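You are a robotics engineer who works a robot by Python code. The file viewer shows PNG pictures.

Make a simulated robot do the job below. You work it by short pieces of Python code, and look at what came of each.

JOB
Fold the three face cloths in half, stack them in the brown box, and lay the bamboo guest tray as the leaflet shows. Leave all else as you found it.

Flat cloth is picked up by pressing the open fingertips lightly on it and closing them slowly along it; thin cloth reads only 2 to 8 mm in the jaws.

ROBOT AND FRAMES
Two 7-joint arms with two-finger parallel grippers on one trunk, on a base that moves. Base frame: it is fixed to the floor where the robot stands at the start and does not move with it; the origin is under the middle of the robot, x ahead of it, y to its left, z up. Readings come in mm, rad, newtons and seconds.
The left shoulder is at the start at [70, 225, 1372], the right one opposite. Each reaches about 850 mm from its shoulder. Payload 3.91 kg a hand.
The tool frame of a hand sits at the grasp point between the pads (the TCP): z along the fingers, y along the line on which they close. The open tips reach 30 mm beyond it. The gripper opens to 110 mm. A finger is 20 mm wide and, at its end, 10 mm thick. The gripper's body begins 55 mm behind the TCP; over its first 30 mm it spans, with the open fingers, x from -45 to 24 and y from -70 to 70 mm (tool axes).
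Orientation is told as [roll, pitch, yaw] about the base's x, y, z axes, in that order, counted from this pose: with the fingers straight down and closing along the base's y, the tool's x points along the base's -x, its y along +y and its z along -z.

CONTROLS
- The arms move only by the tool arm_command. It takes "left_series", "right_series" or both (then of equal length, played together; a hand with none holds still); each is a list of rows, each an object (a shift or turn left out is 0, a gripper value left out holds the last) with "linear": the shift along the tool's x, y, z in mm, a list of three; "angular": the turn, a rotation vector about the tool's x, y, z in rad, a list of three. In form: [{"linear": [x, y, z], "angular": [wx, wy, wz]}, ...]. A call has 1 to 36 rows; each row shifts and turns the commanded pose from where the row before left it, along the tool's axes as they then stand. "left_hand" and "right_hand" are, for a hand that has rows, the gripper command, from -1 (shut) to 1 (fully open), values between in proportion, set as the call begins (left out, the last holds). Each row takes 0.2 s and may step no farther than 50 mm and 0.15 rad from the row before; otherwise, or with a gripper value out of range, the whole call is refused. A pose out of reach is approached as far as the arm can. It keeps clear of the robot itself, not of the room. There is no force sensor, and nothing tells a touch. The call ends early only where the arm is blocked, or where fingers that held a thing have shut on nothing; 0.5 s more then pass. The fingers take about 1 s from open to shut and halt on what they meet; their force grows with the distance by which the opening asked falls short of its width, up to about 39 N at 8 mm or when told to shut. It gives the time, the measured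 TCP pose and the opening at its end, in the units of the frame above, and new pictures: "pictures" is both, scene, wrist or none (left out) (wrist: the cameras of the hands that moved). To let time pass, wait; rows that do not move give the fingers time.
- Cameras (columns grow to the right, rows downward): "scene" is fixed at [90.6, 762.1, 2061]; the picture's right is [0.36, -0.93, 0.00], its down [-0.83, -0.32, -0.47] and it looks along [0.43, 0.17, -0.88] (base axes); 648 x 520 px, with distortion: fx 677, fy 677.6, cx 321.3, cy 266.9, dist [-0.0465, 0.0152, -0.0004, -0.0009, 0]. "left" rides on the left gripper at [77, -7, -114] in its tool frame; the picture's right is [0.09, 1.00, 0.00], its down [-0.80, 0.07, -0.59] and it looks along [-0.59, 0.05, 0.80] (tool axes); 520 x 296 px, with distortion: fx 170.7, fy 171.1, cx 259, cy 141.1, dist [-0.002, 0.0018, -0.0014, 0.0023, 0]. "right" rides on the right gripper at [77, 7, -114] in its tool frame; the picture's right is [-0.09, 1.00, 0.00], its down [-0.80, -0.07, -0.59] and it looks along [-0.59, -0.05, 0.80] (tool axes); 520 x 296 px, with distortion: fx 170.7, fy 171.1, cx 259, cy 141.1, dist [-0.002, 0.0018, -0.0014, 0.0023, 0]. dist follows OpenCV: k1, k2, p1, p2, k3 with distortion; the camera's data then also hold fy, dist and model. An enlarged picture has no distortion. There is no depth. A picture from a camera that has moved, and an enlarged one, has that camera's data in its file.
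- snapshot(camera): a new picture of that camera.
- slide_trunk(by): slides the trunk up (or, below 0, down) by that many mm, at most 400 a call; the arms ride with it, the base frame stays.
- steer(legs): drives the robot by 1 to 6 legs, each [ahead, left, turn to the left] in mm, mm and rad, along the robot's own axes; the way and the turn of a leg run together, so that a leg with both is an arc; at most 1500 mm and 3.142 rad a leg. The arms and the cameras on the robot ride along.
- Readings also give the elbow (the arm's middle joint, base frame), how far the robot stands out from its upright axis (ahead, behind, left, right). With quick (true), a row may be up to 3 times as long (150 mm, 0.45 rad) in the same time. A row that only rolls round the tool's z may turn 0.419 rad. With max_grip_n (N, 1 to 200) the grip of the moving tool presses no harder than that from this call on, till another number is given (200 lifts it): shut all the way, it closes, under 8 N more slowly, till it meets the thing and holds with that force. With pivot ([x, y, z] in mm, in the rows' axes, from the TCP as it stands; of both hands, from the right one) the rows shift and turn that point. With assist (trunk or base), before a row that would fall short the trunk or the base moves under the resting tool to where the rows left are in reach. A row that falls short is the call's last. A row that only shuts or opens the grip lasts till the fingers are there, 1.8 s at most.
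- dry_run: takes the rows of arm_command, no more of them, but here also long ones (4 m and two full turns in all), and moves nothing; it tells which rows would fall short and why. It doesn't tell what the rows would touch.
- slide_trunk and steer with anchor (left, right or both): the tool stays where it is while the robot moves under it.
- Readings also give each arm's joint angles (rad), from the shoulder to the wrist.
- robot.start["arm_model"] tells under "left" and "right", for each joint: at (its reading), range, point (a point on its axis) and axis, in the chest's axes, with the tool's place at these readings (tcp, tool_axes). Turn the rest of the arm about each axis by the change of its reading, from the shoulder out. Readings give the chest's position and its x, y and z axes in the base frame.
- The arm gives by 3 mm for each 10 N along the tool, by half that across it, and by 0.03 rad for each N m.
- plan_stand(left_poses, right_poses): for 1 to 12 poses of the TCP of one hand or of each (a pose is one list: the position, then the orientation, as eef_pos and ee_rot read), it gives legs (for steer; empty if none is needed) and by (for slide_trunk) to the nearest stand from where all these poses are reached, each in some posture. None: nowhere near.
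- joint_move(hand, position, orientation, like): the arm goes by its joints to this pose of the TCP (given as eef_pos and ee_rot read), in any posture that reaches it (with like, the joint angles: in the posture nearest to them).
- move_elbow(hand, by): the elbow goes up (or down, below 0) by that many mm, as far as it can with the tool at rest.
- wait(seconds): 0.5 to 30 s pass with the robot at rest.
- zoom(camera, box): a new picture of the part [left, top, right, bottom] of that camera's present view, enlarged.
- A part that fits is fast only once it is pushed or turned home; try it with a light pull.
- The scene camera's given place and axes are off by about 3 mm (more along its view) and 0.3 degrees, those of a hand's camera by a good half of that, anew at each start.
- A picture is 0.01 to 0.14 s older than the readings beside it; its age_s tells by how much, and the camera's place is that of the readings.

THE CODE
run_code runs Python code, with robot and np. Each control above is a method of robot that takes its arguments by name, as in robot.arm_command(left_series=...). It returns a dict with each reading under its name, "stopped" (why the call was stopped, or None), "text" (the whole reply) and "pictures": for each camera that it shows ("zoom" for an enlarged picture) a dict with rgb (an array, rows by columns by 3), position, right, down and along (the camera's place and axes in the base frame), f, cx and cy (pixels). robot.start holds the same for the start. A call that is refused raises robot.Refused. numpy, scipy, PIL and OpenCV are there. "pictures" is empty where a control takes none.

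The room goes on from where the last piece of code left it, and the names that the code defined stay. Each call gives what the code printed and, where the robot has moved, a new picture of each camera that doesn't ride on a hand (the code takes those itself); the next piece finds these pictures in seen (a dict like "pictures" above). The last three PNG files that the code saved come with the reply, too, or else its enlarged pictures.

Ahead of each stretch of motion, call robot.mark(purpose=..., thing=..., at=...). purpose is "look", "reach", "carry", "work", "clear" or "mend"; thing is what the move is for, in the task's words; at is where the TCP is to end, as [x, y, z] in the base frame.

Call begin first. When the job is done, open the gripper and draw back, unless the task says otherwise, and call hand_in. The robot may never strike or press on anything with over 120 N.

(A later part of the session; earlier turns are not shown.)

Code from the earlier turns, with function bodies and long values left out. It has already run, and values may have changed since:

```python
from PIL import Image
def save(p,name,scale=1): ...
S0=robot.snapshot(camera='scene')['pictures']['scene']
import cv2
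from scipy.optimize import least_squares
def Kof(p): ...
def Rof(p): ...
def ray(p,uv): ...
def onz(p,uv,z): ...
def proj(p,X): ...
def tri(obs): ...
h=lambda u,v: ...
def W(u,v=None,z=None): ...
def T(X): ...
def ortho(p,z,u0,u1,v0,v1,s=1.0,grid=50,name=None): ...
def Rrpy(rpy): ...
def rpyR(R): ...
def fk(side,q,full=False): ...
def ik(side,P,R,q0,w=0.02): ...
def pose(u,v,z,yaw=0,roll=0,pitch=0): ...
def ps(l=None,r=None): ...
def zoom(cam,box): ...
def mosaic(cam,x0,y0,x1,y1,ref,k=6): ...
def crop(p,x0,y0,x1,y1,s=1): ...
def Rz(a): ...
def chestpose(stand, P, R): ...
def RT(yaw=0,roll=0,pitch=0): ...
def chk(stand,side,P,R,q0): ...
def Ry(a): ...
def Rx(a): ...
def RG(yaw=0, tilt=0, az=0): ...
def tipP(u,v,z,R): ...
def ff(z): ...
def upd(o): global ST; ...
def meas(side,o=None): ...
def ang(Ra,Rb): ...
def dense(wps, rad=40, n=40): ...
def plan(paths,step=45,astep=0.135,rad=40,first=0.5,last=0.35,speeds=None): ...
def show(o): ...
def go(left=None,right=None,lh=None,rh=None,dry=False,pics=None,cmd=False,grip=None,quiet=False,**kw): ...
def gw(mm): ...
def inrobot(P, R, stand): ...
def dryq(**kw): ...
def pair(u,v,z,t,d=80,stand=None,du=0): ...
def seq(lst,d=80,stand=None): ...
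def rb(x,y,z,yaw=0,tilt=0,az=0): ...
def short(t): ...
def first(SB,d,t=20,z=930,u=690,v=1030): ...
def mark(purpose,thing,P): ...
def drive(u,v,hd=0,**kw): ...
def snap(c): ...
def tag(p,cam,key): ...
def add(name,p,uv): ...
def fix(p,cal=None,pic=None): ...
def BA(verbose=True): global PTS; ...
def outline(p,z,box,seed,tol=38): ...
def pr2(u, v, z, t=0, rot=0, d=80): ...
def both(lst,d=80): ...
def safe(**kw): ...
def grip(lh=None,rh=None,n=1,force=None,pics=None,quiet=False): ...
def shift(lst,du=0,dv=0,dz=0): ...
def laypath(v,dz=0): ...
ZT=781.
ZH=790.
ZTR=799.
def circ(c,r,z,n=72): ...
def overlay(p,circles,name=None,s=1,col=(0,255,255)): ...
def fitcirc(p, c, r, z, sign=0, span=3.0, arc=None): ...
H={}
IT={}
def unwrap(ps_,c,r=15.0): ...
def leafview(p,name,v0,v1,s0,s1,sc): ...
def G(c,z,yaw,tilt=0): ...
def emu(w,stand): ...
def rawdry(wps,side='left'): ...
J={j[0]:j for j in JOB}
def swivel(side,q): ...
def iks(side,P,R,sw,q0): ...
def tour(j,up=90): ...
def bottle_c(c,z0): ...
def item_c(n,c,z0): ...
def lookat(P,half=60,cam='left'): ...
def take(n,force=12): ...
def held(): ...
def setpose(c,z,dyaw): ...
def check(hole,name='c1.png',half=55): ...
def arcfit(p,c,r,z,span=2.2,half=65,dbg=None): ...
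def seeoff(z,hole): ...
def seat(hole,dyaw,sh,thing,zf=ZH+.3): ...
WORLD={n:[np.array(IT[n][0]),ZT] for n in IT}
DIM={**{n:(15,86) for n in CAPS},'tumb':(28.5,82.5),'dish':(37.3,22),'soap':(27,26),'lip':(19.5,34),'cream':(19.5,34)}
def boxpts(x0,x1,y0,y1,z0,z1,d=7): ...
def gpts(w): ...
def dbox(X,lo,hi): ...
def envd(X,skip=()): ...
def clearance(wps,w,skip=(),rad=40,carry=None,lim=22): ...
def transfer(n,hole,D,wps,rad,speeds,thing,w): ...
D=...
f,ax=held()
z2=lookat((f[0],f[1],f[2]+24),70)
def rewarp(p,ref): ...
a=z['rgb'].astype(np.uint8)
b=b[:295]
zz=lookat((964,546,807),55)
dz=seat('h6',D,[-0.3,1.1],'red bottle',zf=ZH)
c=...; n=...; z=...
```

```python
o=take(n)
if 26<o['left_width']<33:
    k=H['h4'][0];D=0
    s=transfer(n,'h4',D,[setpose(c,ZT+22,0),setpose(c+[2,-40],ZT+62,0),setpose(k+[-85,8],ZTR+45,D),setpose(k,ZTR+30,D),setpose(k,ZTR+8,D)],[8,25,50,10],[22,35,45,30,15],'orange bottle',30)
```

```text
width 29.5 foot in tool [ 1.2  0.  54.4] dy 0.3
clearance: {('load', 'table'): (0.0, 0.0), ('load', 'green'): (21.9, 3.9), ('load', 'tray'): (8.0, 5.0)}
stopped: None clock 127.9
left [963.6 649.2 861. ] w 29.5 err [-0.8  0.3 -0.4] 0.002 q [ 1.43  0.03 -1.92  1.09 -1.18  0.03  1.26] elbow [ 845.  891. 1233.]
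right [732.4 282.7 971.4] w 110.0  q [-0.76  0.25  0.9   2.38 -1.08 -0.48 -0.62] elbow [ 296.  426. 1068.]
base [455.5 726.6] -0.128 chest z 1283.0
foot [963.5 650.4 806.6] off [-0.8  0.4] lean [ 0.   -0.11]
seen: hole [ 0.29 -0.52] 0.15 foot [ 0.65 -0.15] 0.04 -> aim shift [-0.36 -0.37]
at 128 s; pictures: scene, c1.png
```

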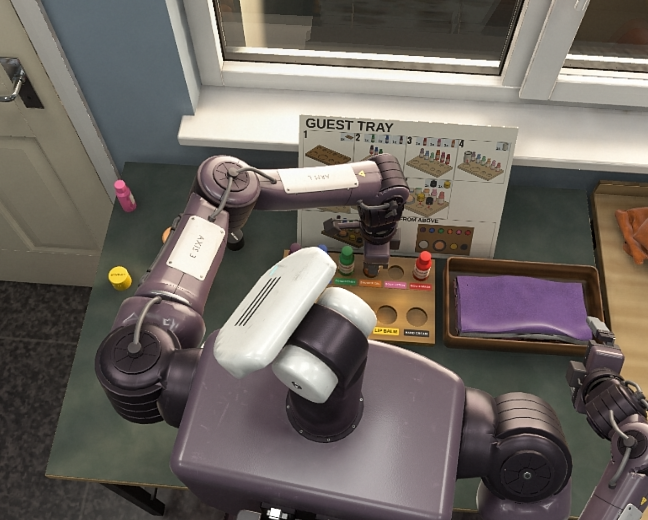

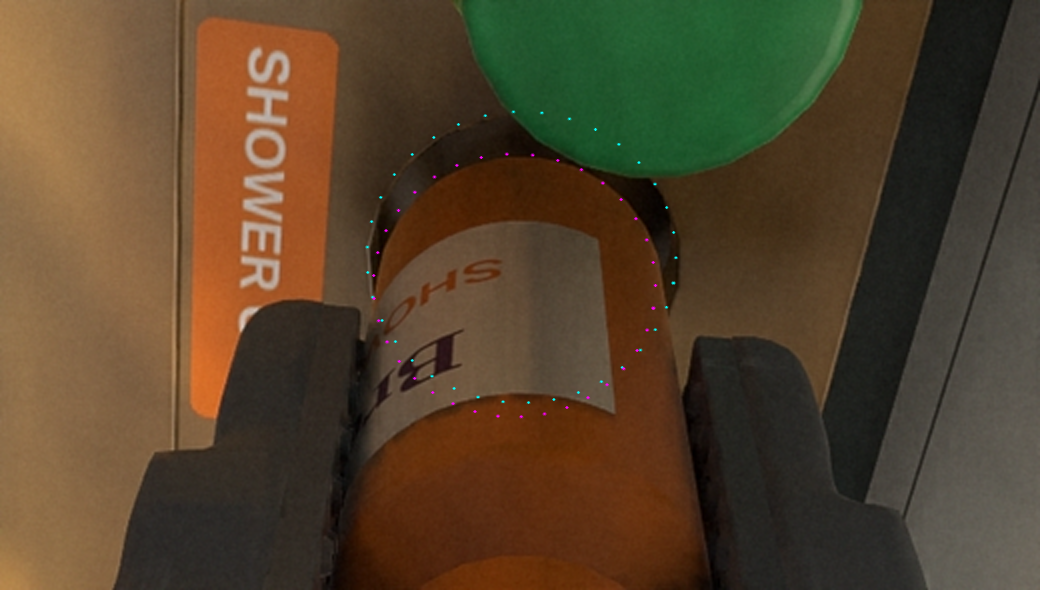

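```python
dz=seat('h4',D,s,'orange bottle')
if abs(dz)<2.5:
    WORLD['orange']=[H['h4'][0],ZH]
    n='pink';c=IT[n][0];P0,R0_=meas('left');Y0=45
    wps=[(P0+[0,0,84],R0_),G((1005,900),932,-20),G(c+[-14,-35],918,Y0-6),G(c,890,Y0),G(c,837,Y0)];rad=[18,80,25,12]
    clearance(wps,48,rad=rad)
    k=H['h5'][0];t=rawdry(wps+[G(c,880,Y0),G((1000,1000),935,Y0-50),G((900,720),930,Y0-130),G(k+[-50,0],890,Y0-163),G(k,870,Y0-163),G(k,846,Y0-163),G(k,920,Y0-163)]+tour(J['tumb']));print(t)
    if 'every' in t:
        mark('clear','orange bottle',wps[0][0]);grip(gw(48),force=200,quiet=True)
        mark('reach','pink bottle',wps[-1][0])
        o=safe(left=wps,rad=rad,speeds=[32,45,45,30,22])
        if o: z=lookat((c[0],c[1],805),70);overlay(z,bottle_c(c,ZT),'c1.png',1.5)
```

```text
seated foot [964.1 649.8 790.9] off [0.1 0.2] dz 0.6
clearance: {('fing', 'tray'): (16.3, 0.0), ('fing', 'orange'): (8.8, 0.4), ('fing', 'pink'): (7.9, 3.6)}
every row is in reach
stopped: None clock 135.6
left [1097.4 1136.7  834.7] w 47.5 err [ 1.1 -1.3 -2.3] 0.006 q [ 1.29  0.48 -2.33  0.27 -0.93  0.73  2.63] elbow [ 824. 1029. 1195.]
right [732.6 283.9 971.9] w 110.0  q [-0.76  0.25  0.89  2.37 -1.08 -0.48 -0.63] elbow [ 296.  427. 1069.]
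base [455.5 726.6] -0.128 chest z 1285.1
at 136 s; pictures: scene, c1.png
```

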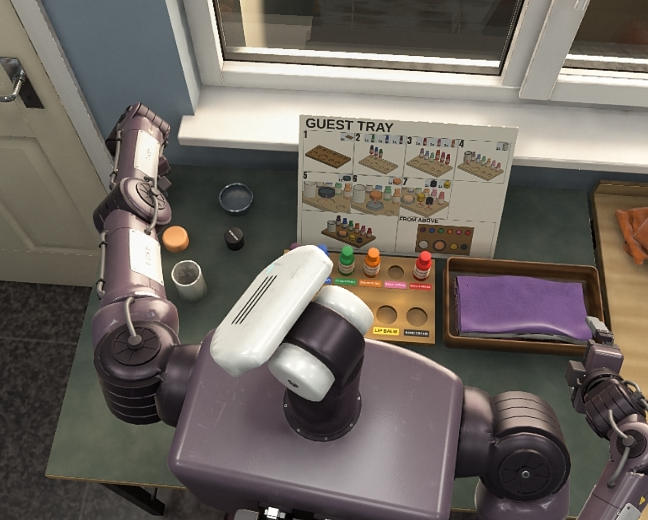

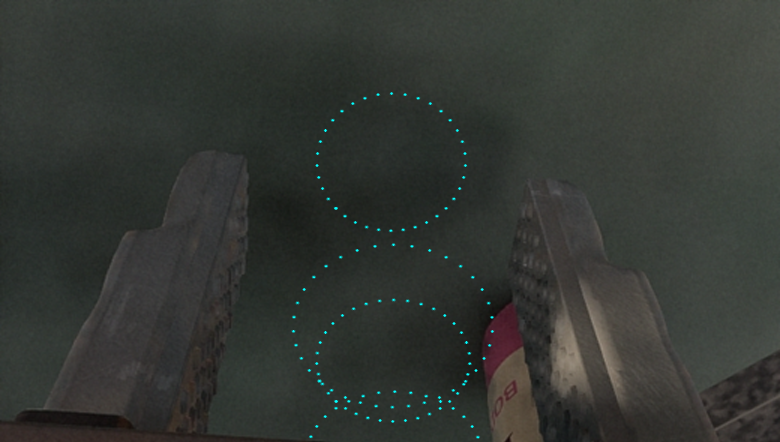

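```python
L5=snap('left');ML5=tag(mosaic('left',150,40,480,230,L5,k=4),'left','L5');save(ML5,'c1.png')
save(zoom('scene',[70,100,270,260]),'c2.png',1.5)
for uv,zz in(((121,184),867),((127,207),783)): print(T(onz(fix(S0),uv,zz)).round())
```

```text
[1099. 1192.  867.]
[1094. 1200.  783.]
at 136 s; pictures: c1.png, c2.png
```

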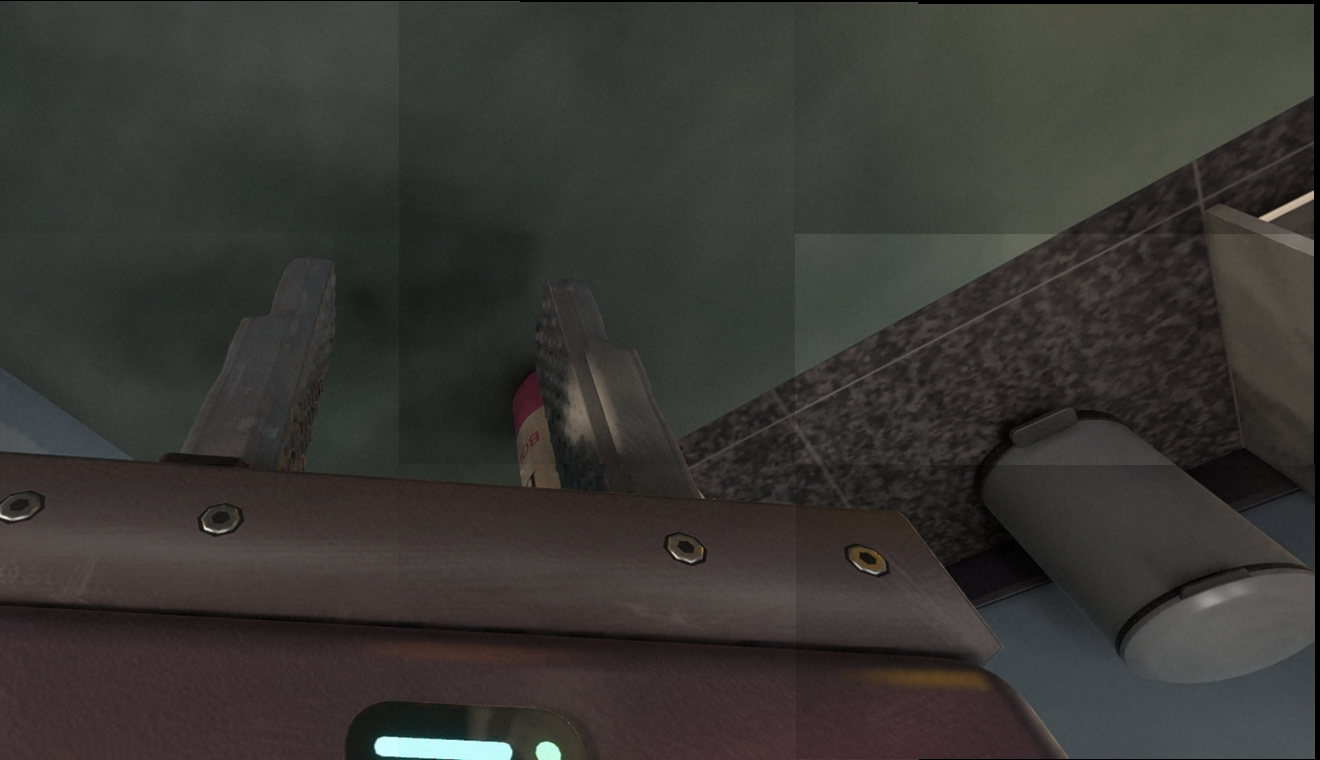

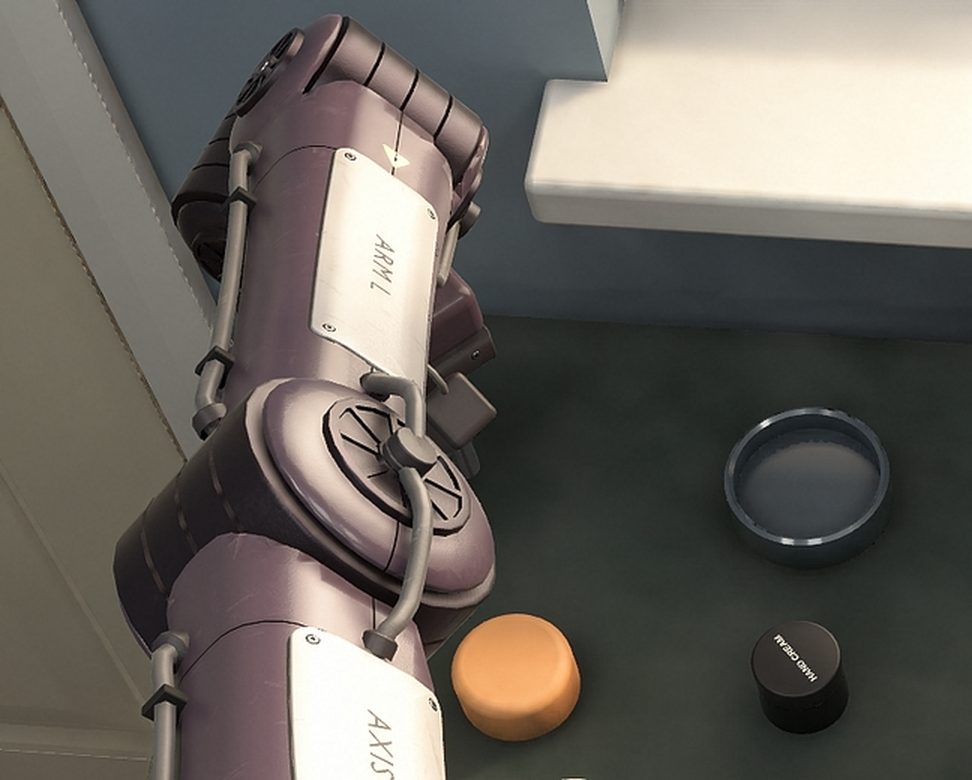

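```python
q=fix(ML5);pts=np.array([T(onz(q,uv,ZT+1))[:2] for uv in [(513,412),(513.5,400),(517,388),(524,378),(534,372)]])
sfit=least_squares(lambda x:np.linalg.norm(pts-x,axis=1)-15,[1100,1195]);print(sfit.x.round(1),sfit.fun.round(1))
c=sfit.x;IT['pink']=(c,15.2,867.2);WORLD['pink']=[c,ZT]
Y0=47;TL=14;fw=np.array([np.cos(np.radians(Y0)),np.sin(np.radians(Y0))])
wps=[G(c-46*fw,840,Y0,TL-4)]
clearance(wps+[G(c,837,Y0,TL)],48,rad=0,lim=30)
k=H['h5'][0];t=rawdry(wps+[G(c,837,Y0,TL),G(c+[-5,-5],880,Y0,TL),G((1000,1000),945,Y0-50,TL),G((880,720),930,Y0-130,TL),G(k+[-70,0],890,Y0-165,TL),G(k,870,Y0-165,TL),G(k,846,Y0-165,TL),G(k,920,Y0-165,TL)]+tour(J['tumb']));print(t)
if 'every' in t and np.linalg.norm(c-[1100,1195])<10:
    mark('mend','pink bottle',(c[0],c[1],837))
    o=safe(left=wps,step=14)
    z=lookat((c[0],c[1],805),70);overlay(z,bottle_c(c,ZT),'c1.png',2)
    c2,e=arcfit(z,c,15,ZT+.7,3.5);print(c2.round(1),e)
```

```text
[1097.1 1195.5] [ 0.  -0.2  0.1  0.3 -0.2]
clearance: {('fing', 'table'): (23.5, 0.0), ('fing', 'pink'): (9.0, 1.6), ('body', 'pink'): (22.4, 0.0)}
every row is in reach
stopped: None clock 137.2
left [1064.4 1161.9  840.6] w 47.5 err [-1.3  0.   0.6] 0.004 q [ 1.3   0.9  -1.81  0.89 -1.01 -0.    2.57] elbow [ 773. 1134. 1226.]
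right [732.8 284.2 972. ] w 110.0  q [-0.76  0.25  0.89  2.37 -1.08 -0.48 -0.63] elbow [ 296.  427. 1069.]
base [455.5 726.6] -0.128 chest z 1285.1
[1096.7 1195.9] 0.10526223914048316
at 137 s; pictures: scene, c1.png
```

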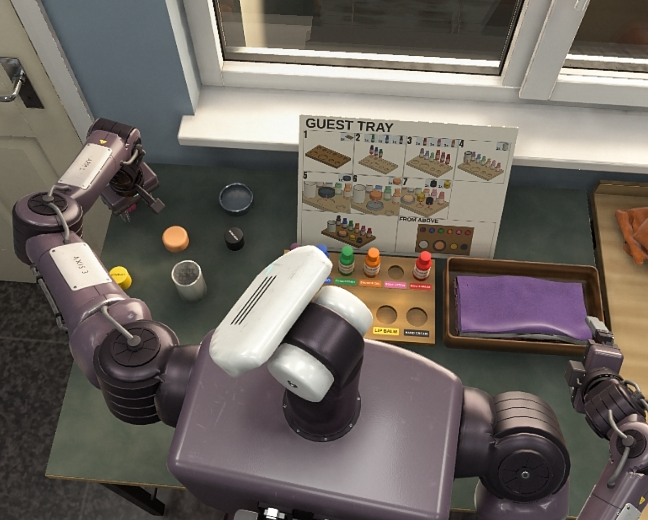

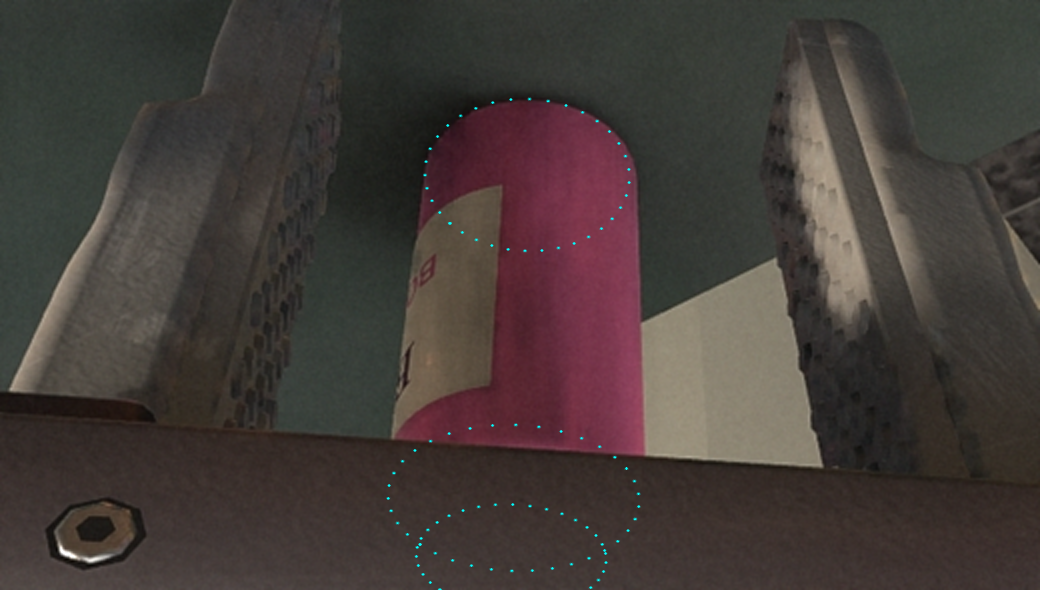

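```python
c=(c+c2)/2;IT['pink']=(c,15.2,867.2);WORLD['pink']=[c,ZT]
mark('reach','pink bottle',(c[0],c[1],837))
o=safe(left=[G(c,837,Y0,TL)],step=16)
z=lookat((c[0],c[1],805),70);c2,e=arcfit(z,c,15,ZT+.7,3.5);print('foot seen',(c2-c).round(1),e)
def survey(name='c2.png',box=(80,150,450,360)):
    p=tag(mosaic('scene',*box,S0,k=3),'scene','S');cs=[]
    for m,(cc,z0) in WORLD.items(): cs+=item_c(m,cc,z0)[:1]
    overlay(p,cs,name,1.3)
if np.linalg.norm(c2-c)<3:
    o=take('pink')
    if 26<o['left_width']<33:
        k=H['h5'][0];D=-163
        s=transfer('pink','h5',D,[setpose(c,ZT+25,0),setpose(c+[-25,-40],ZT+115,-12),setpose((930,930),ZT+118,-75),setpose((880,720),ZT+100,-138),setpose(k+[-75,2],ZTR+50,D),setpose(k,ZTR+30,D),setpose(k,ZTR+8,D)],[8,35,70,60,30,10],[22,35,42,42,38,22,15],'pink bottle',30)
        survey()
```

```text
stopped: None clock 138.7
left [1097.5 1196.5  836.7] w 47.5 err [ 0.6  0.8 -0.3] 0.003 q [ 1.27  0.76 -1.84  0.58 -0.95  0.08  2.45] elbow [ 794. 1101. 1211.]
right [732.6 284.3 972.1] w 110.0  q [-0.76  0.25  0.89  2.37 -1.08 -0.48 -0.63] elbow [ 296.  427. 1069.]
base [455.5 726.6] -0.128 chest z 1285.1
foot seen [-0.5  0.1] 0.049408014323079286
width 29.5 foot in tool [14.5  0.  54.1] dy -0.4
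clearance: {('load', 'table'): (0.0, 0.0), ('fing', 'red'): (11.9, 5.9), ('load', 'orange'): (22.0, 6.1), ('load', 'tray'): (8.0, 7.0)}
stopped: None clock 148.3
left [963.7 596.3 861.8] w 29.5 err [-0.  -0.7 -1.2] 0.004 q [ 1.44 -0.01 -2.    1.   -0.96  0.29  0.78] elbow [ 843.  878. 1238.]
right [732.5 282.7 971.4] w 110.0  q [-0.76  0.25  0.89  2.37 -1.08 -0.48 -0.63] elbow [ 296.  427. 1069.]
base [455.5 726.6] -0.128 chest z 1284.4
foot [964.2 597.1 805.8] off [ 0.  -0.8] lean [-0.05  0.15]
seen: hole [ 0.31 -0.83] 0.08 foot [-0.6  -0.63] 0.56 -> aim shift [ 0.91 -0.2 ]
at 148 s; pictures: scene, c1.png, c2.png
```

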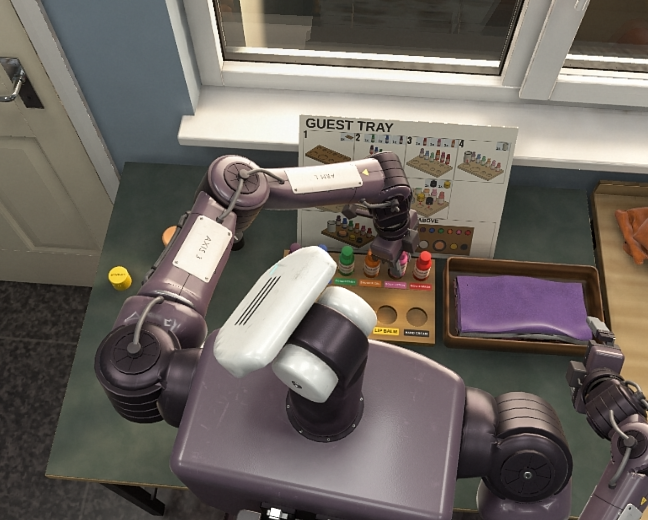

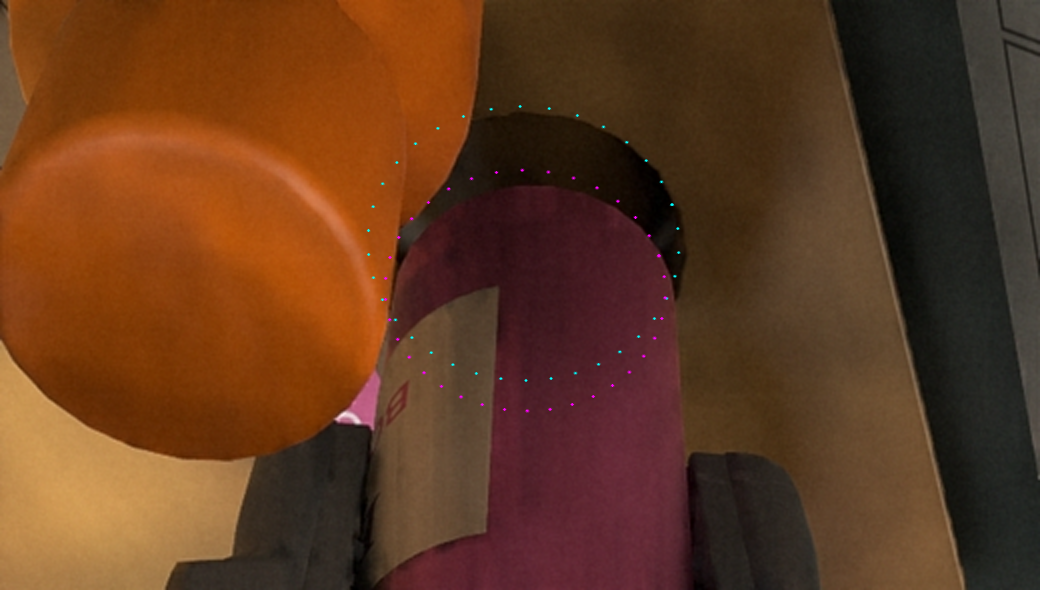

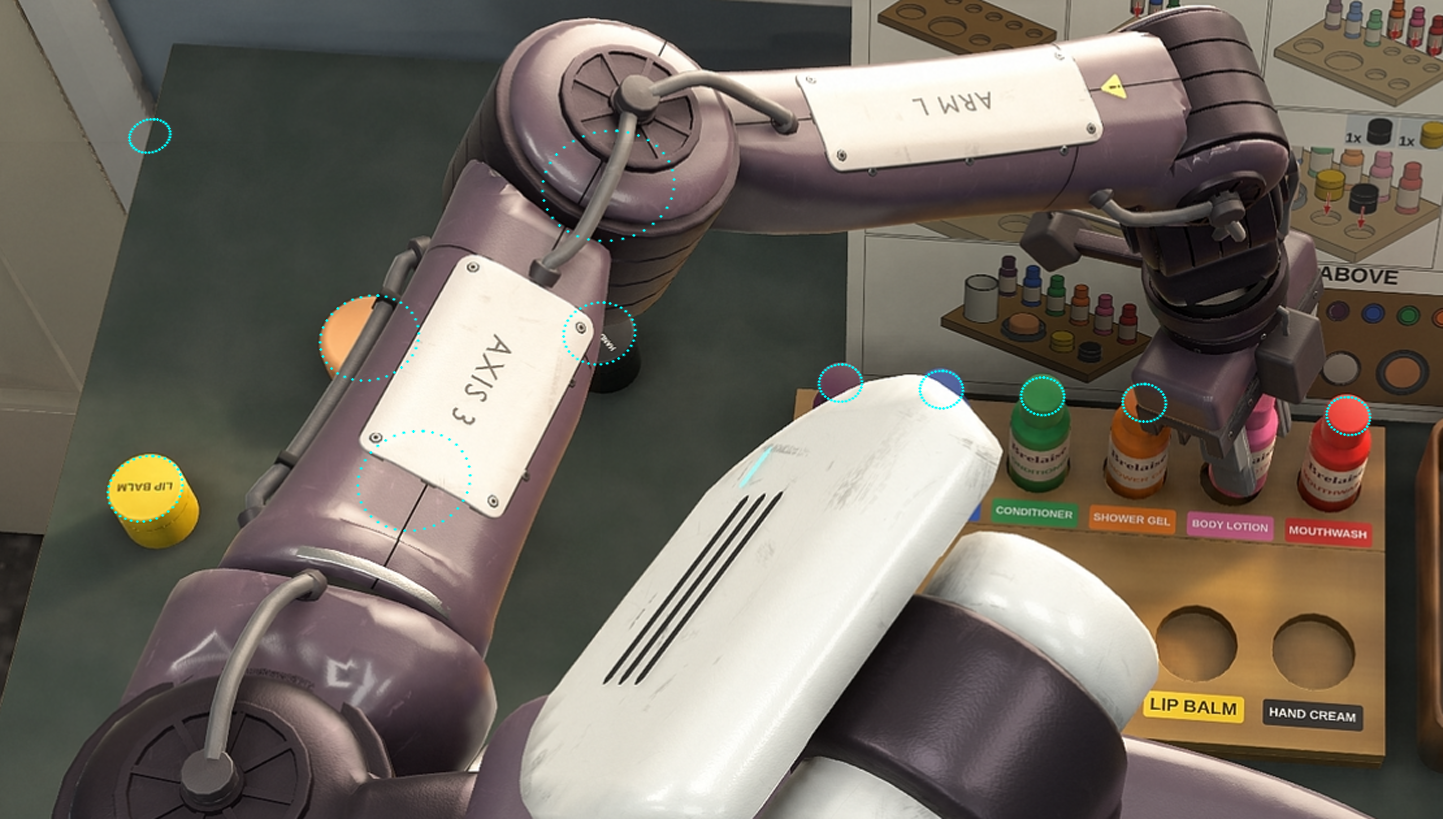

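```python
dz=seat('h5',D,[0.2,0.9],'pink bottle',zf=ZH)
if abs(dz)<2.5:
    WORLD['pink']=[H['h5'][0],ZH]
    n='tumb';c=IT[n][0];P0,R0_=meas('left');Y0=-100
    wps=[(P0+[0,2,92],R0_),G((915,760),945,-110,7),G(c+[0,-12],925,Y0)];rad=[16,60]
    clearance(wps[:1],46,rad=0,lim=30)
    mark('clear','pink bottle',wps[0][0]);grip(gw(44),force=200,quiet=True)
    o=safe(left=wps[:1],step=30,last=.7,quiet=True)
    mark('reach','tumbler',(c[0],c[1],853))
    o=safe(left=wps[1:],lh=gw(80),rad=60,step=45)
    if o: z=lookat((c[0],c[1],830),90);overlay(z,item_c(n,c,ZT),'c1.png',1.5);survey()
```

```text
seated foot [965.2 599.5 791. ] off [0.8 0.7] dz 1.0
clearance: {('fing', 'tray'): (16.4, 0.0), ('fing', 'red'): (15.5, 0.0), ('fing', 'orange'): (17.6, 0.0), ('fing', 'pink'): (7.7, 0.0), ('body', 'orange'): (18.9, 0.0), ('body', 'pink'): (24.5, 0.0)}
stopped: None clock 154.6
left [ 900.8 1006.1  923.2] w 79.5 err [ 0.8 -0.2 -1.8] 0.008 q [ 1.74  1.2  -2.12  1.92 -1.18 -0.07  0.63] elbow [ 709. 1194. 1297.]
right [732.5 284.1 972. ] w 110.0  q [-0.76  0.25  0.89  2.37 -1.08 -0.48 -0.64] elbow [ 297.  427. 1069.]
base [455.5 726.6] -0.128 chest z 1285.5
at 155 s; pictures: scene, c1.png, c2.png
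```

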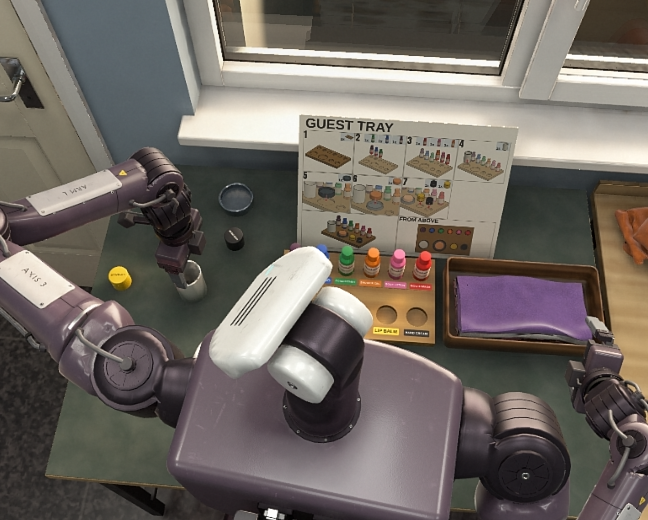

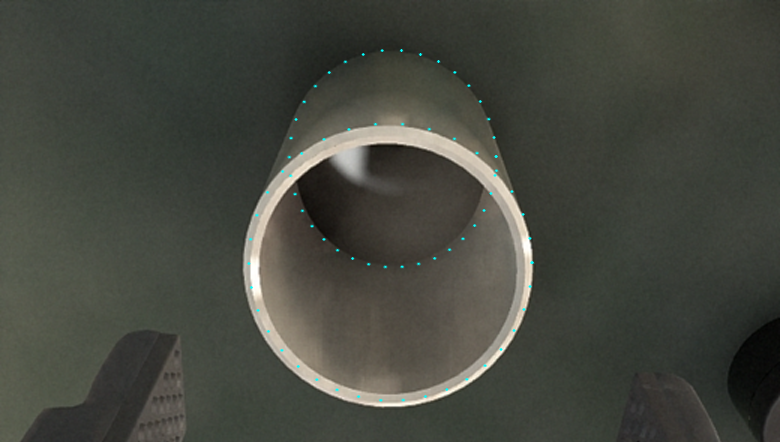

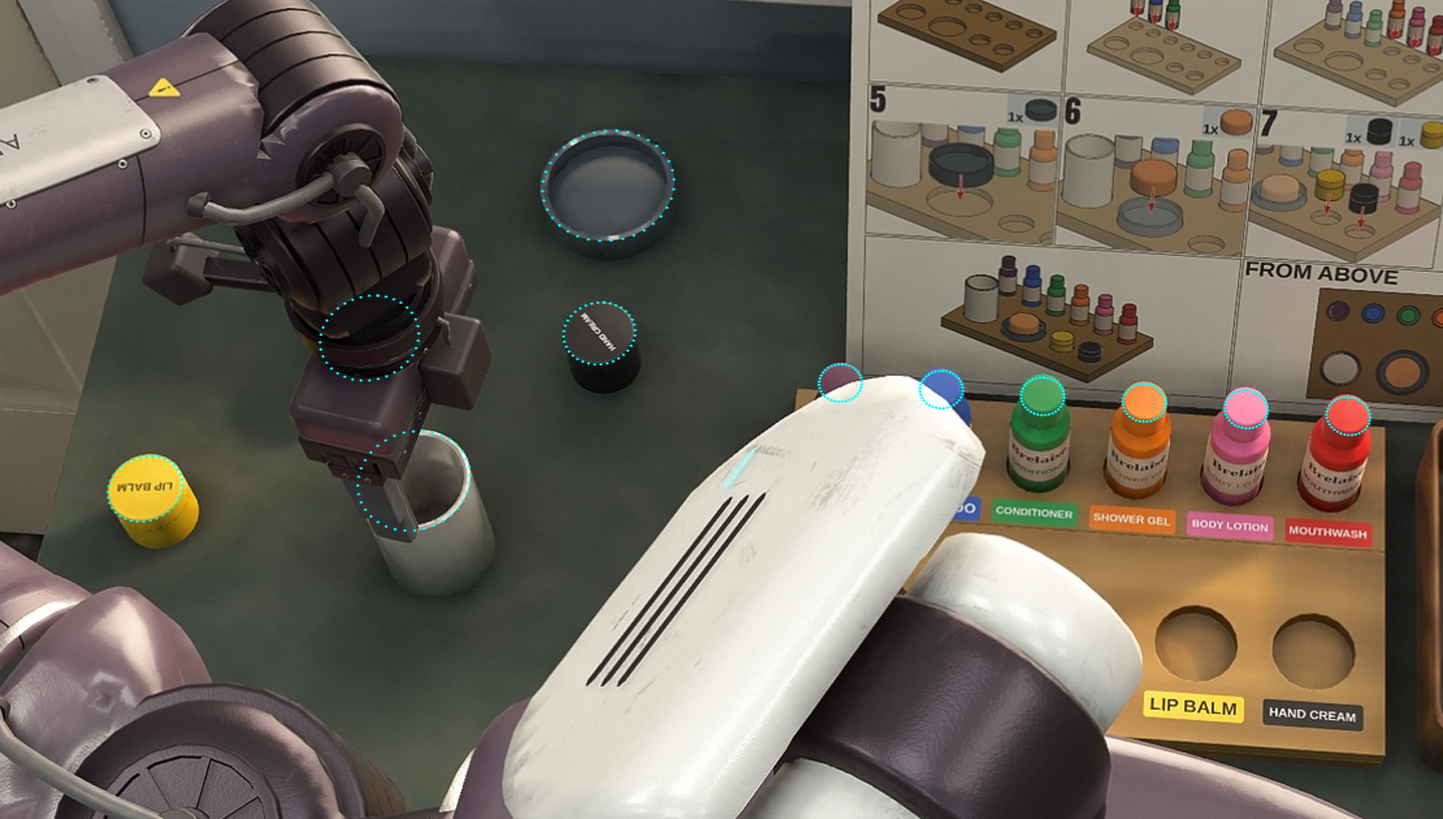

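```python
mark('reach','tumbler',(c[0],c[1],850))
o=safe(left=[G(c,895,Y0),G(c,850,Y0)],speeds=[26,20],rad=10,quiet=True)
o=take(n,15)
if 52<o['left_width']<60:
    k=H['hT'][0];D=35
    s=transfer(n,'hT',D,[setpose(c,ZT+22,0),setpose(c+[-4,-30],ZT+58,4),setpose(k+[2,25],ZTR+40,D-3),setpose(k,ZTR+24,D),setpose(k,ZTR+8,D)],[8,20,18,6],[22,35,40,25,15],'tumbler',57)
```

```text
width 57.2 foot in tool [-0.4  0.3 68.5] dy 0.6
clearance: {('load', 'table'): (0.0, 0.0), ('load', 'tray'): (8.0, 5.0)}
stopped: None clock 161.1
left [866.5 792.  875.5] w 57.2 err [-0.3  0.2  0. ] 0.004 q [ 1.46  0.59 -1.94  1.85 -1.18 -0.2   1.8 ] elbow [ 827. 1055. 1251.]
right [732.4 283.1 971.5] w 110.0  q [-0.76  0.25  0.89  2.37 -1.08 -0.48 -0.64] elbow [ 296.  427. 1069.]
base [455.5 726.6] -0.128 chest z 1285.4
foot [866.9 791.5 807. ] off [-0.1  0.2] lean [-0.2   0.03]
seen: hole [-0.07 -0.02] 0.1 foot [0.14 0.03] 0.09 -> aim shift [-0.21 -0.05]
at 161 s; pictures: scene, c1.png
```

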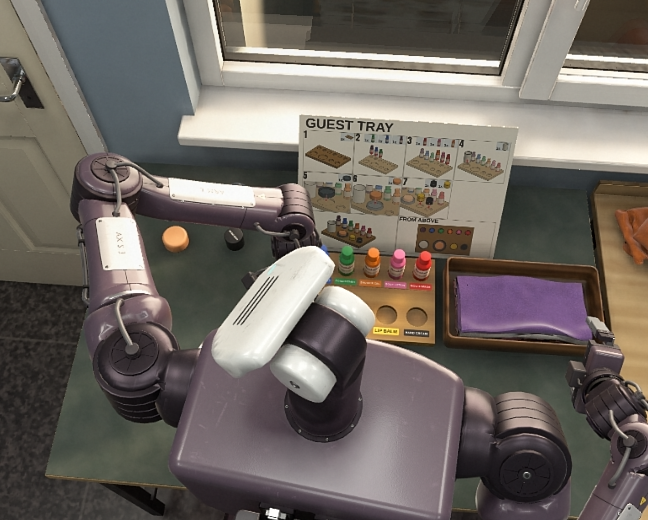

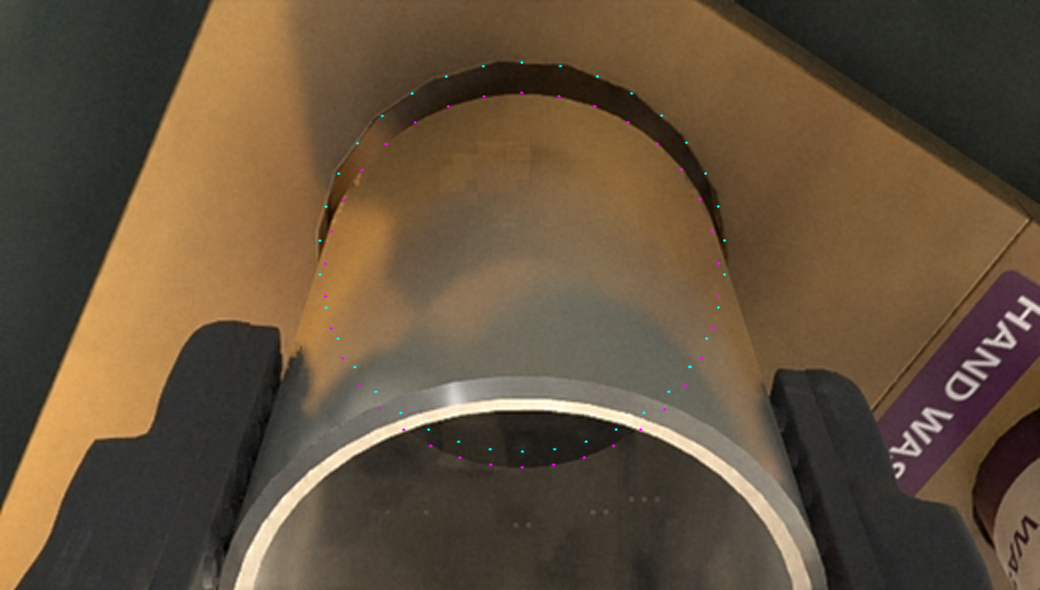

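```python
dz=seat('hT',D,s,'tumbler',zf=ZH)
if abs(dz)<2.5:
    WORLD['tumb']=[H['hT'][0],ZH]
    def gpts(w):
        F=np.vstack([boxpts(-10,10,s*w/2,s*(w/2+11),15,30,5) for s in(1,-1)]+[boxpts(-10,10,s*w/2,s*(w/2+18),-55,15) for s in(1,-1)])
        B=np.vstack([boxpts(-45,24,-70,70,-85,-55,10),boxpts(-48,32,-72,72,-140,-85,14),boxpts(55,105,-30,16,-140,-98,12),boxpts(-65,65,-65,65,-255,-140,22)])
        return F,B
    n='dish';c=IT[n][0];P0,R0_=meas('left');Y0=-4;TL=7;ZG=ZT+11.7+30
    wps=[(P0+[0,0,78],R0_),G((985,900),925,-25,5),G(c+[-18,-2],870,Y0,TL)];rad=[14,60]
    clearance(wps+[G(c,845,Y0,TL),G(c,ZG,Y0,TL)],90,rad=rad+[10,8],lim=35)
    k=H['hD'][0];t=rawdry(wps+[G(c,ZG,Y0,TL),G(c+[-30,0],880,Y0,TL),G((960,880),950,-30,TL),G(k,930,-60,TL),G(k,832,-60,TL),G(k,920,-60,TL)]+tour(J['soap']));print(t)
    if 'every' in t:
        mark('clear','tumbler',wps[0][0]);grip(gw(92),force=200,quiet=True)
        mark('reach','soap dish',(c[0],c[1],ZG))
        o=safe(left=wps,rad=rad,speeds=[30,42,35])
        if o:
            z=lookat((c[0],c[1],795),90);overlay(z,item_c(n,c,ZT),'c1.png',2);print(fitcirc(z,c,37.3,802.2,span=2))
```

```text
seated foot [867.4 791.5 790.8] off [0.6 0.1] dz 0.8
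clearance: {('fing', 'tray'): (30.3, 0.0), ('fing', 'tumb'): (16.4, 0.6), ('fing', 'purple'): (21.9, 0.1), ('body', 'sill'): (17.3, 4.2), ('fing', 'dish'): (7.7, 4.5), ('fing', 'table'): (10.7, 5.0)}
every row is in reach
stopped: None clock 166.5
left [1106.   953.8  871.4] w 92.2 err [0.  0.6 1.4] 0.007 q [ 1.42  0.61 -1.87  0.97 -1.06  0.05  2.04] elbow [ 823. 1060. 1241.]
right [732.6 283.6 971.7] w 110.0  q [-0.76  0.25  0.89  2.37 -1.08 -0.48 -0.64] elbow [ 296.  427. 1069.]
base [455.5 726.6] -0.128 chest z 1285.4
(array([1124.34721625,  956.34362033]), np.float64(38.15818202619933))
at 167 s; pictures: scene, c1.png
```

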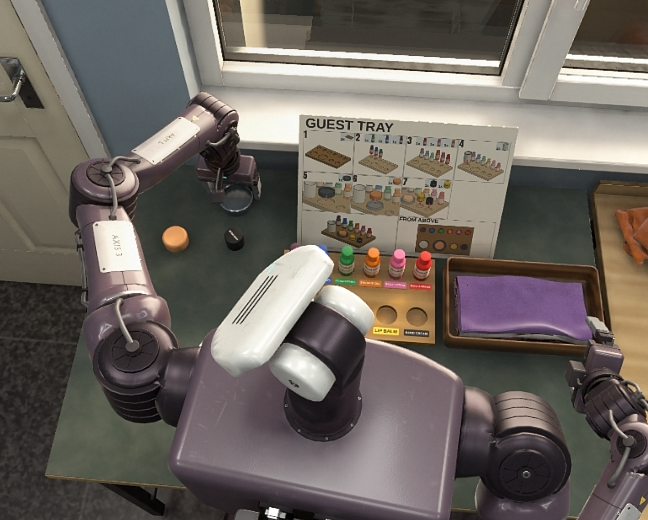

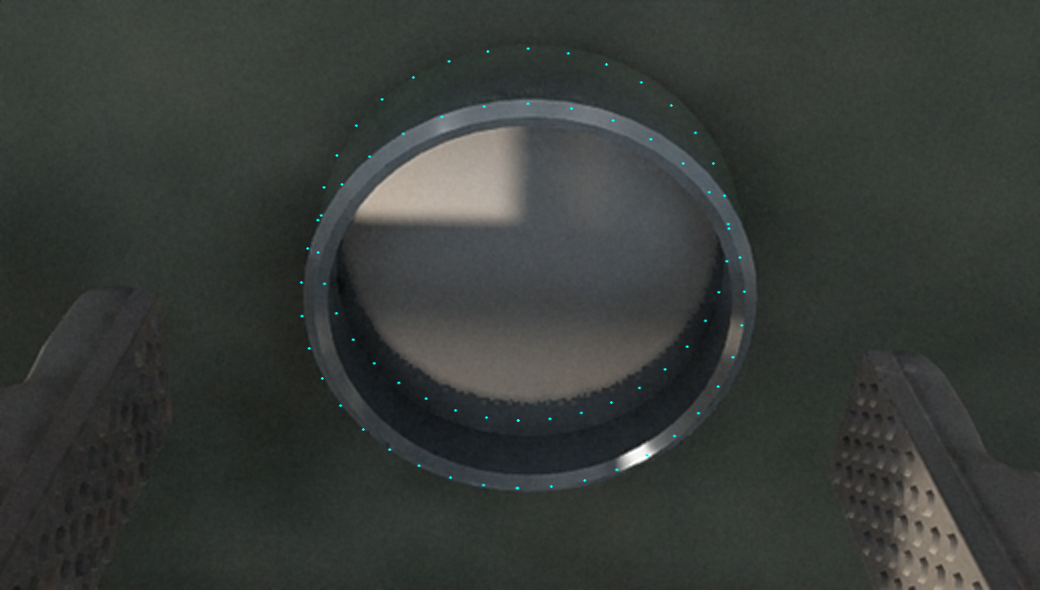

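```python
c=np.array([1124.3,955.7]);IT['dish']=(c,37.6,803);WORLD['dish']=[c,ZT]
mark('reach','soap dish',(c[0]-3,c[1],ZG))
o=safe(left=[G(c+[-4,0],848,Y0,TL),G(c+[-3,0],ZG,Y0,TL)],speeds=[18,12],rad=8)
o=take(n,20)
if 70<o['left_width']<79:
    k=H['hD'][0];D=-56
    s=transfer(n,'hD',D,[setpose(c+[-2,0],ZT+22,0),setpose(c+[-50,-12],ZT+100,-3),setpose((945,850),ZT+128,-28),setpose(k+[2,20],ZT+122,D),setpose(k,ZTR+65,D),setpose(k,ZTR+7,D)],[8,35,60,18,10],[18,32,40,38,24,20],'soap dish',75)
```

```text
stopped: None clock 168.5
left [1121.6  955.4  822.2] w 92.2 err [ 0.3 -0.3 -0.5] 0.007 q [ 1.31  0.44 -1.91  0.65 -1.    0.15  1.95] elbow [ 833. 1013. 1207.]
right [732.5 283.4 971.7] w 110.0  q [-0.76  0.25  0.89  2.37 -1.08 -0.48 -0.64] elbow [ 296.  427. 1070.]
base [455.5 726.6] -0.128 chest z 1285.4
width 75.5 foot in tool [ 1.8 -0.1 42.3] dy -0.0
clearance: {('fing', 'table'): (11.1, 0.0), ('body', 'sill'): (20.7, 0.0), ('load', 'table'): (0.0, 0.0), ('load', 'tumb'): (20.6, 4.6), ('load', 'tray'): (7.0, 6.0), ('fing', 'tray'): (18.1, 6.0)}
stopped: None clock 174.8
left [865.4 700.5 848.3] w 75.5 err [ 0.5 -0.7  0.1] 0.003 q [ 1.38  0.38 -1.92  1.71 -1.06 -0.28  1.94] elbow [ 841.  994. 1222.]
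right [732.4 282.6 971.1] w 110.0  q [-0.76  0.25  0.9   2.37 -1.08 -0.48 -0.62] elbow [ 297.  426. 1068.]
base [455.5 726.6] -0.128 chest z 1283.3
foot [867.  697.7 806.1] off [ 0.4 -0.7] lean [0.05 0.03]
seen: hole [ 0.06 -0.01] 0.16 foot [-0.09  1.05] 0.12 -> aim shift [ 0.15 -1.06]
at 175 s; pictures: scene, c1.png
```

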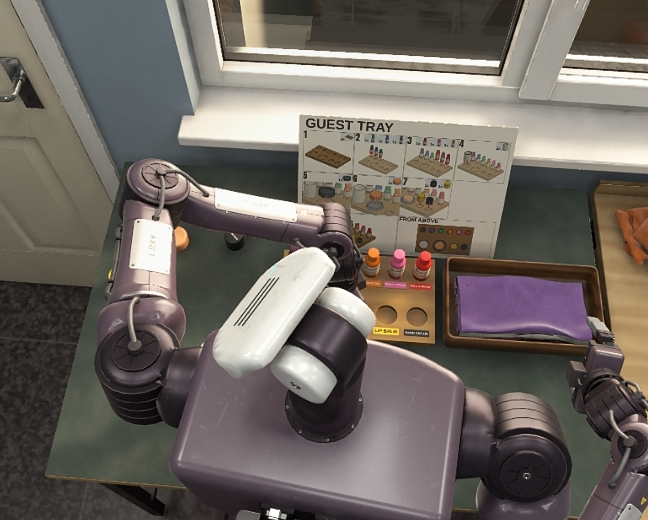

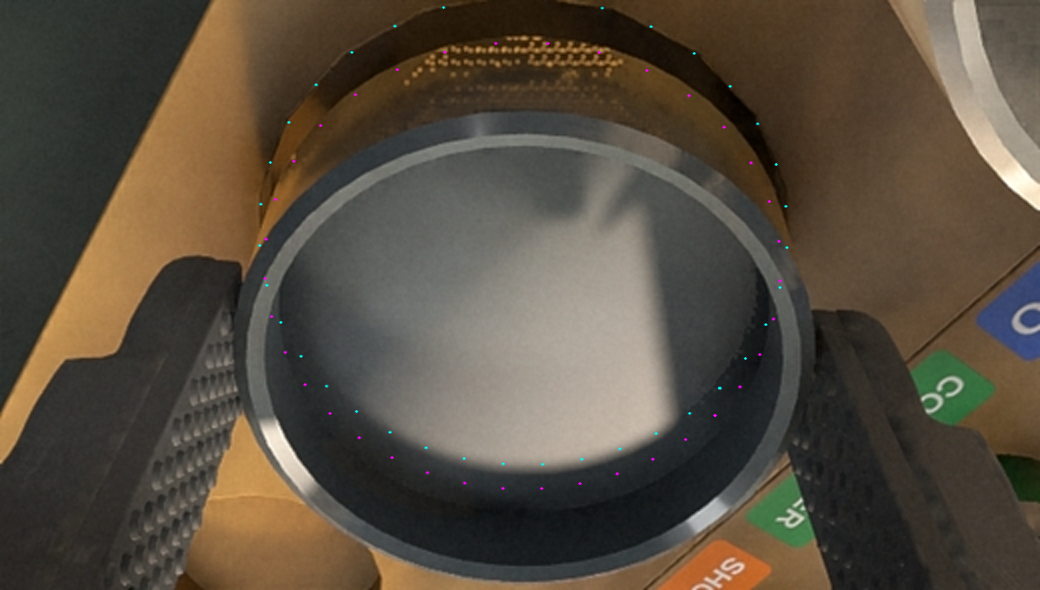

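```python
f,_=held();z=lookat((f[0],f[1],f[2]+5),85)
print('foot',(arcfit(z,f,37.9,f[2]+.7,1.5)[0]-f[:2]).round(2),'rim',fitcirc(z,f,37.9,f[2]+20.5,span=1.5))
dz=seat('hD',D,[0.1,-0.4],'soap dish',zf=ZH+.3)
z=lookat((k[0],k[1],800),85);save(z,'c1.png',2)
```

```text
foot [0.16 0.42] rim (array([867.77443716, 697.35228993]), np.float64(38.209019098027625))
seated foot [866.1 698.6 790.6] off [-0.6  0.7] dz 0.3
at 176 s; pictures: scene, c1.png
```

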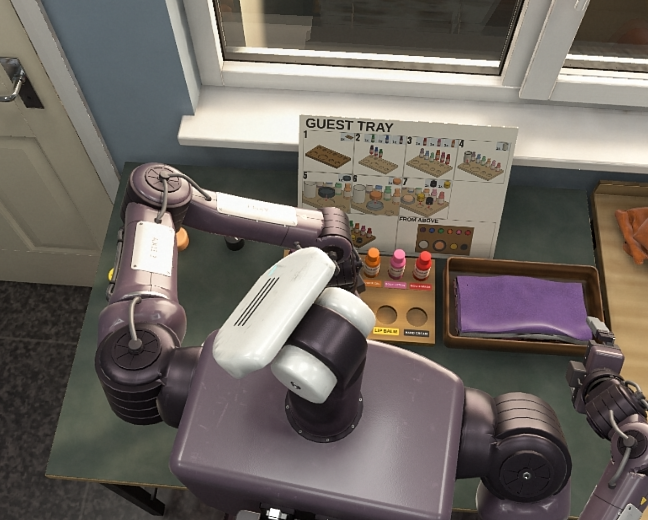

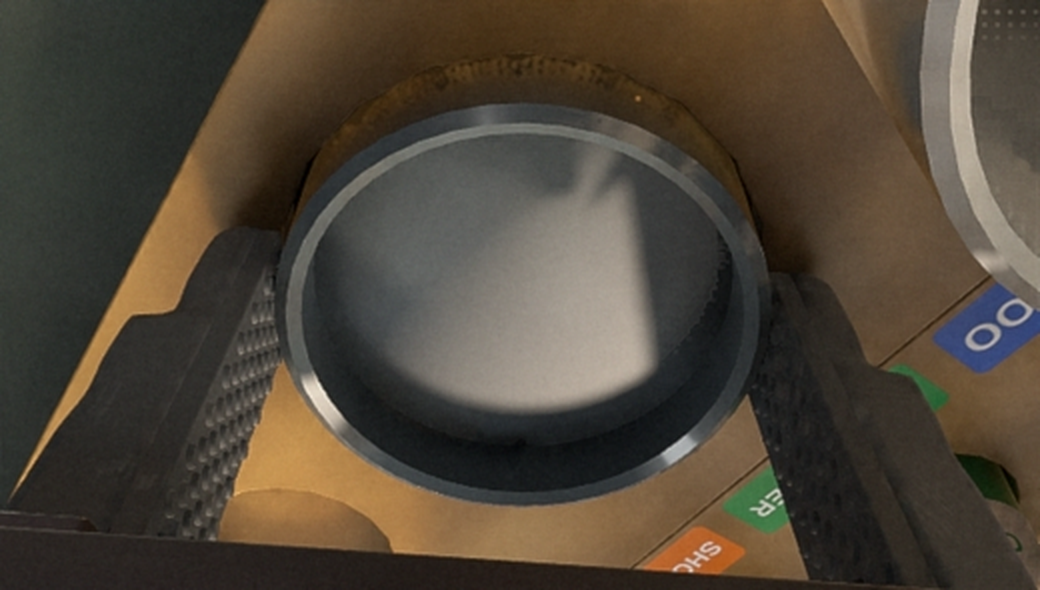

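```python
f,_=held();q=fix(z)
for zz in(792,794,796,798): X=T(onz(q,(515/2,446/2),zz));print(zz,np.linalg.norm(X[:2]-f[:2]).round(1))
for uv in[(527,123),(527,134),(525,492),(525,504),(288,300),(302,300)]: print(uv,[np.linalg.norm(T(onz(q,np.array(uv)/2,zz))[:2]-f[:2]).round(1) for zz in(811,812,813)])
WORLD['dish']=[H['hD'][0],ZH];DIM['dish']=(38,22.5)
n='soap';c=IT[n][0];P0,R0_=meas('left');Y0=-60
wps=[(P0+[0,0,112],R0_),G((960,930),940,Y0,3),G(c+[-4,-8],865,Y0)];rad=[14,70]
clearance(wps+[G(c,826,Y0)],88,rad=rad+[8],lim=30)
k=H['hD'][0];t=rawdry(wps+[G(c,826,Y0),G(c,880,Y0),G((930,850),950,Y0),G(k,940,Y0),G(k,843,Y0),G(k,920,Y0)]+tour(J['lip']));print(t)
if 'every' in t:
    mark('clear','soap dish',wps[0][0]);grip(gw(88),force=200,quiet=True)
    mark('reach','soap',(c[0],c[1],826))
    o=safe(left=wps,rad=rad,speeds=[30,42,38])
    if o:
        z=lookat((c[0],c[1],795),70);overlay(z,item_c(n,c,ZT),'c1.png',2);survey()
```

```text
792 42.2
794 40.3
796 38.4
798 36.5
(527, 123) [np.float64(34.5), np.float64(35.0), np.float64(35.5)]
(527, 134) [np.float64(33.0), np.float64(33.5), np.float64(33.9)]
(525, 492) [np.float64(35.8), np.float64(34.7), np.float64(33.7)]
(525, 504) [np.float64(38.9), np.float64(37.9), np.float64(36.8)]
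(288, 300) [np.float64(35.9), np.float64(35.7), np.float64(35.6)]
(302, 300) [np.float64(33.8), np.float64(33.6), np.float64(33.5)]
clearance: {('fing', 'tray'): (2.7, 0.0), ('fing', 'table'): (15.0, 4.0), ('fing', 'dish'): (5.7, 0.0), ('body', 'tumb'): (21.6, 0.0), ('body', 'green'): (19.5, 0.0), ('fing', 'soap'): (14.7, 3.6)}
every row is in reach
stopped: None clock 180.1
left [1008.5 1066.2  865.3] w 88.5 err [-2.2  1.3  0.3] 0.002 q [ 1.52  0.96 -2.04  1.3  -1.06  0.1   1.02] elbow [ 766. 1148. 1266.]
right [732.6 284.  971.8] w 110.0  q [-0.76  0.25  0.89  2.37 -1.08 -0.48 -0.63] elbow [ 296.  427. 1069.]
base [455.5 726.6] -0.128 chest z 1284.7
at 180 s; pictures: scene, c1.png, c2.png
```

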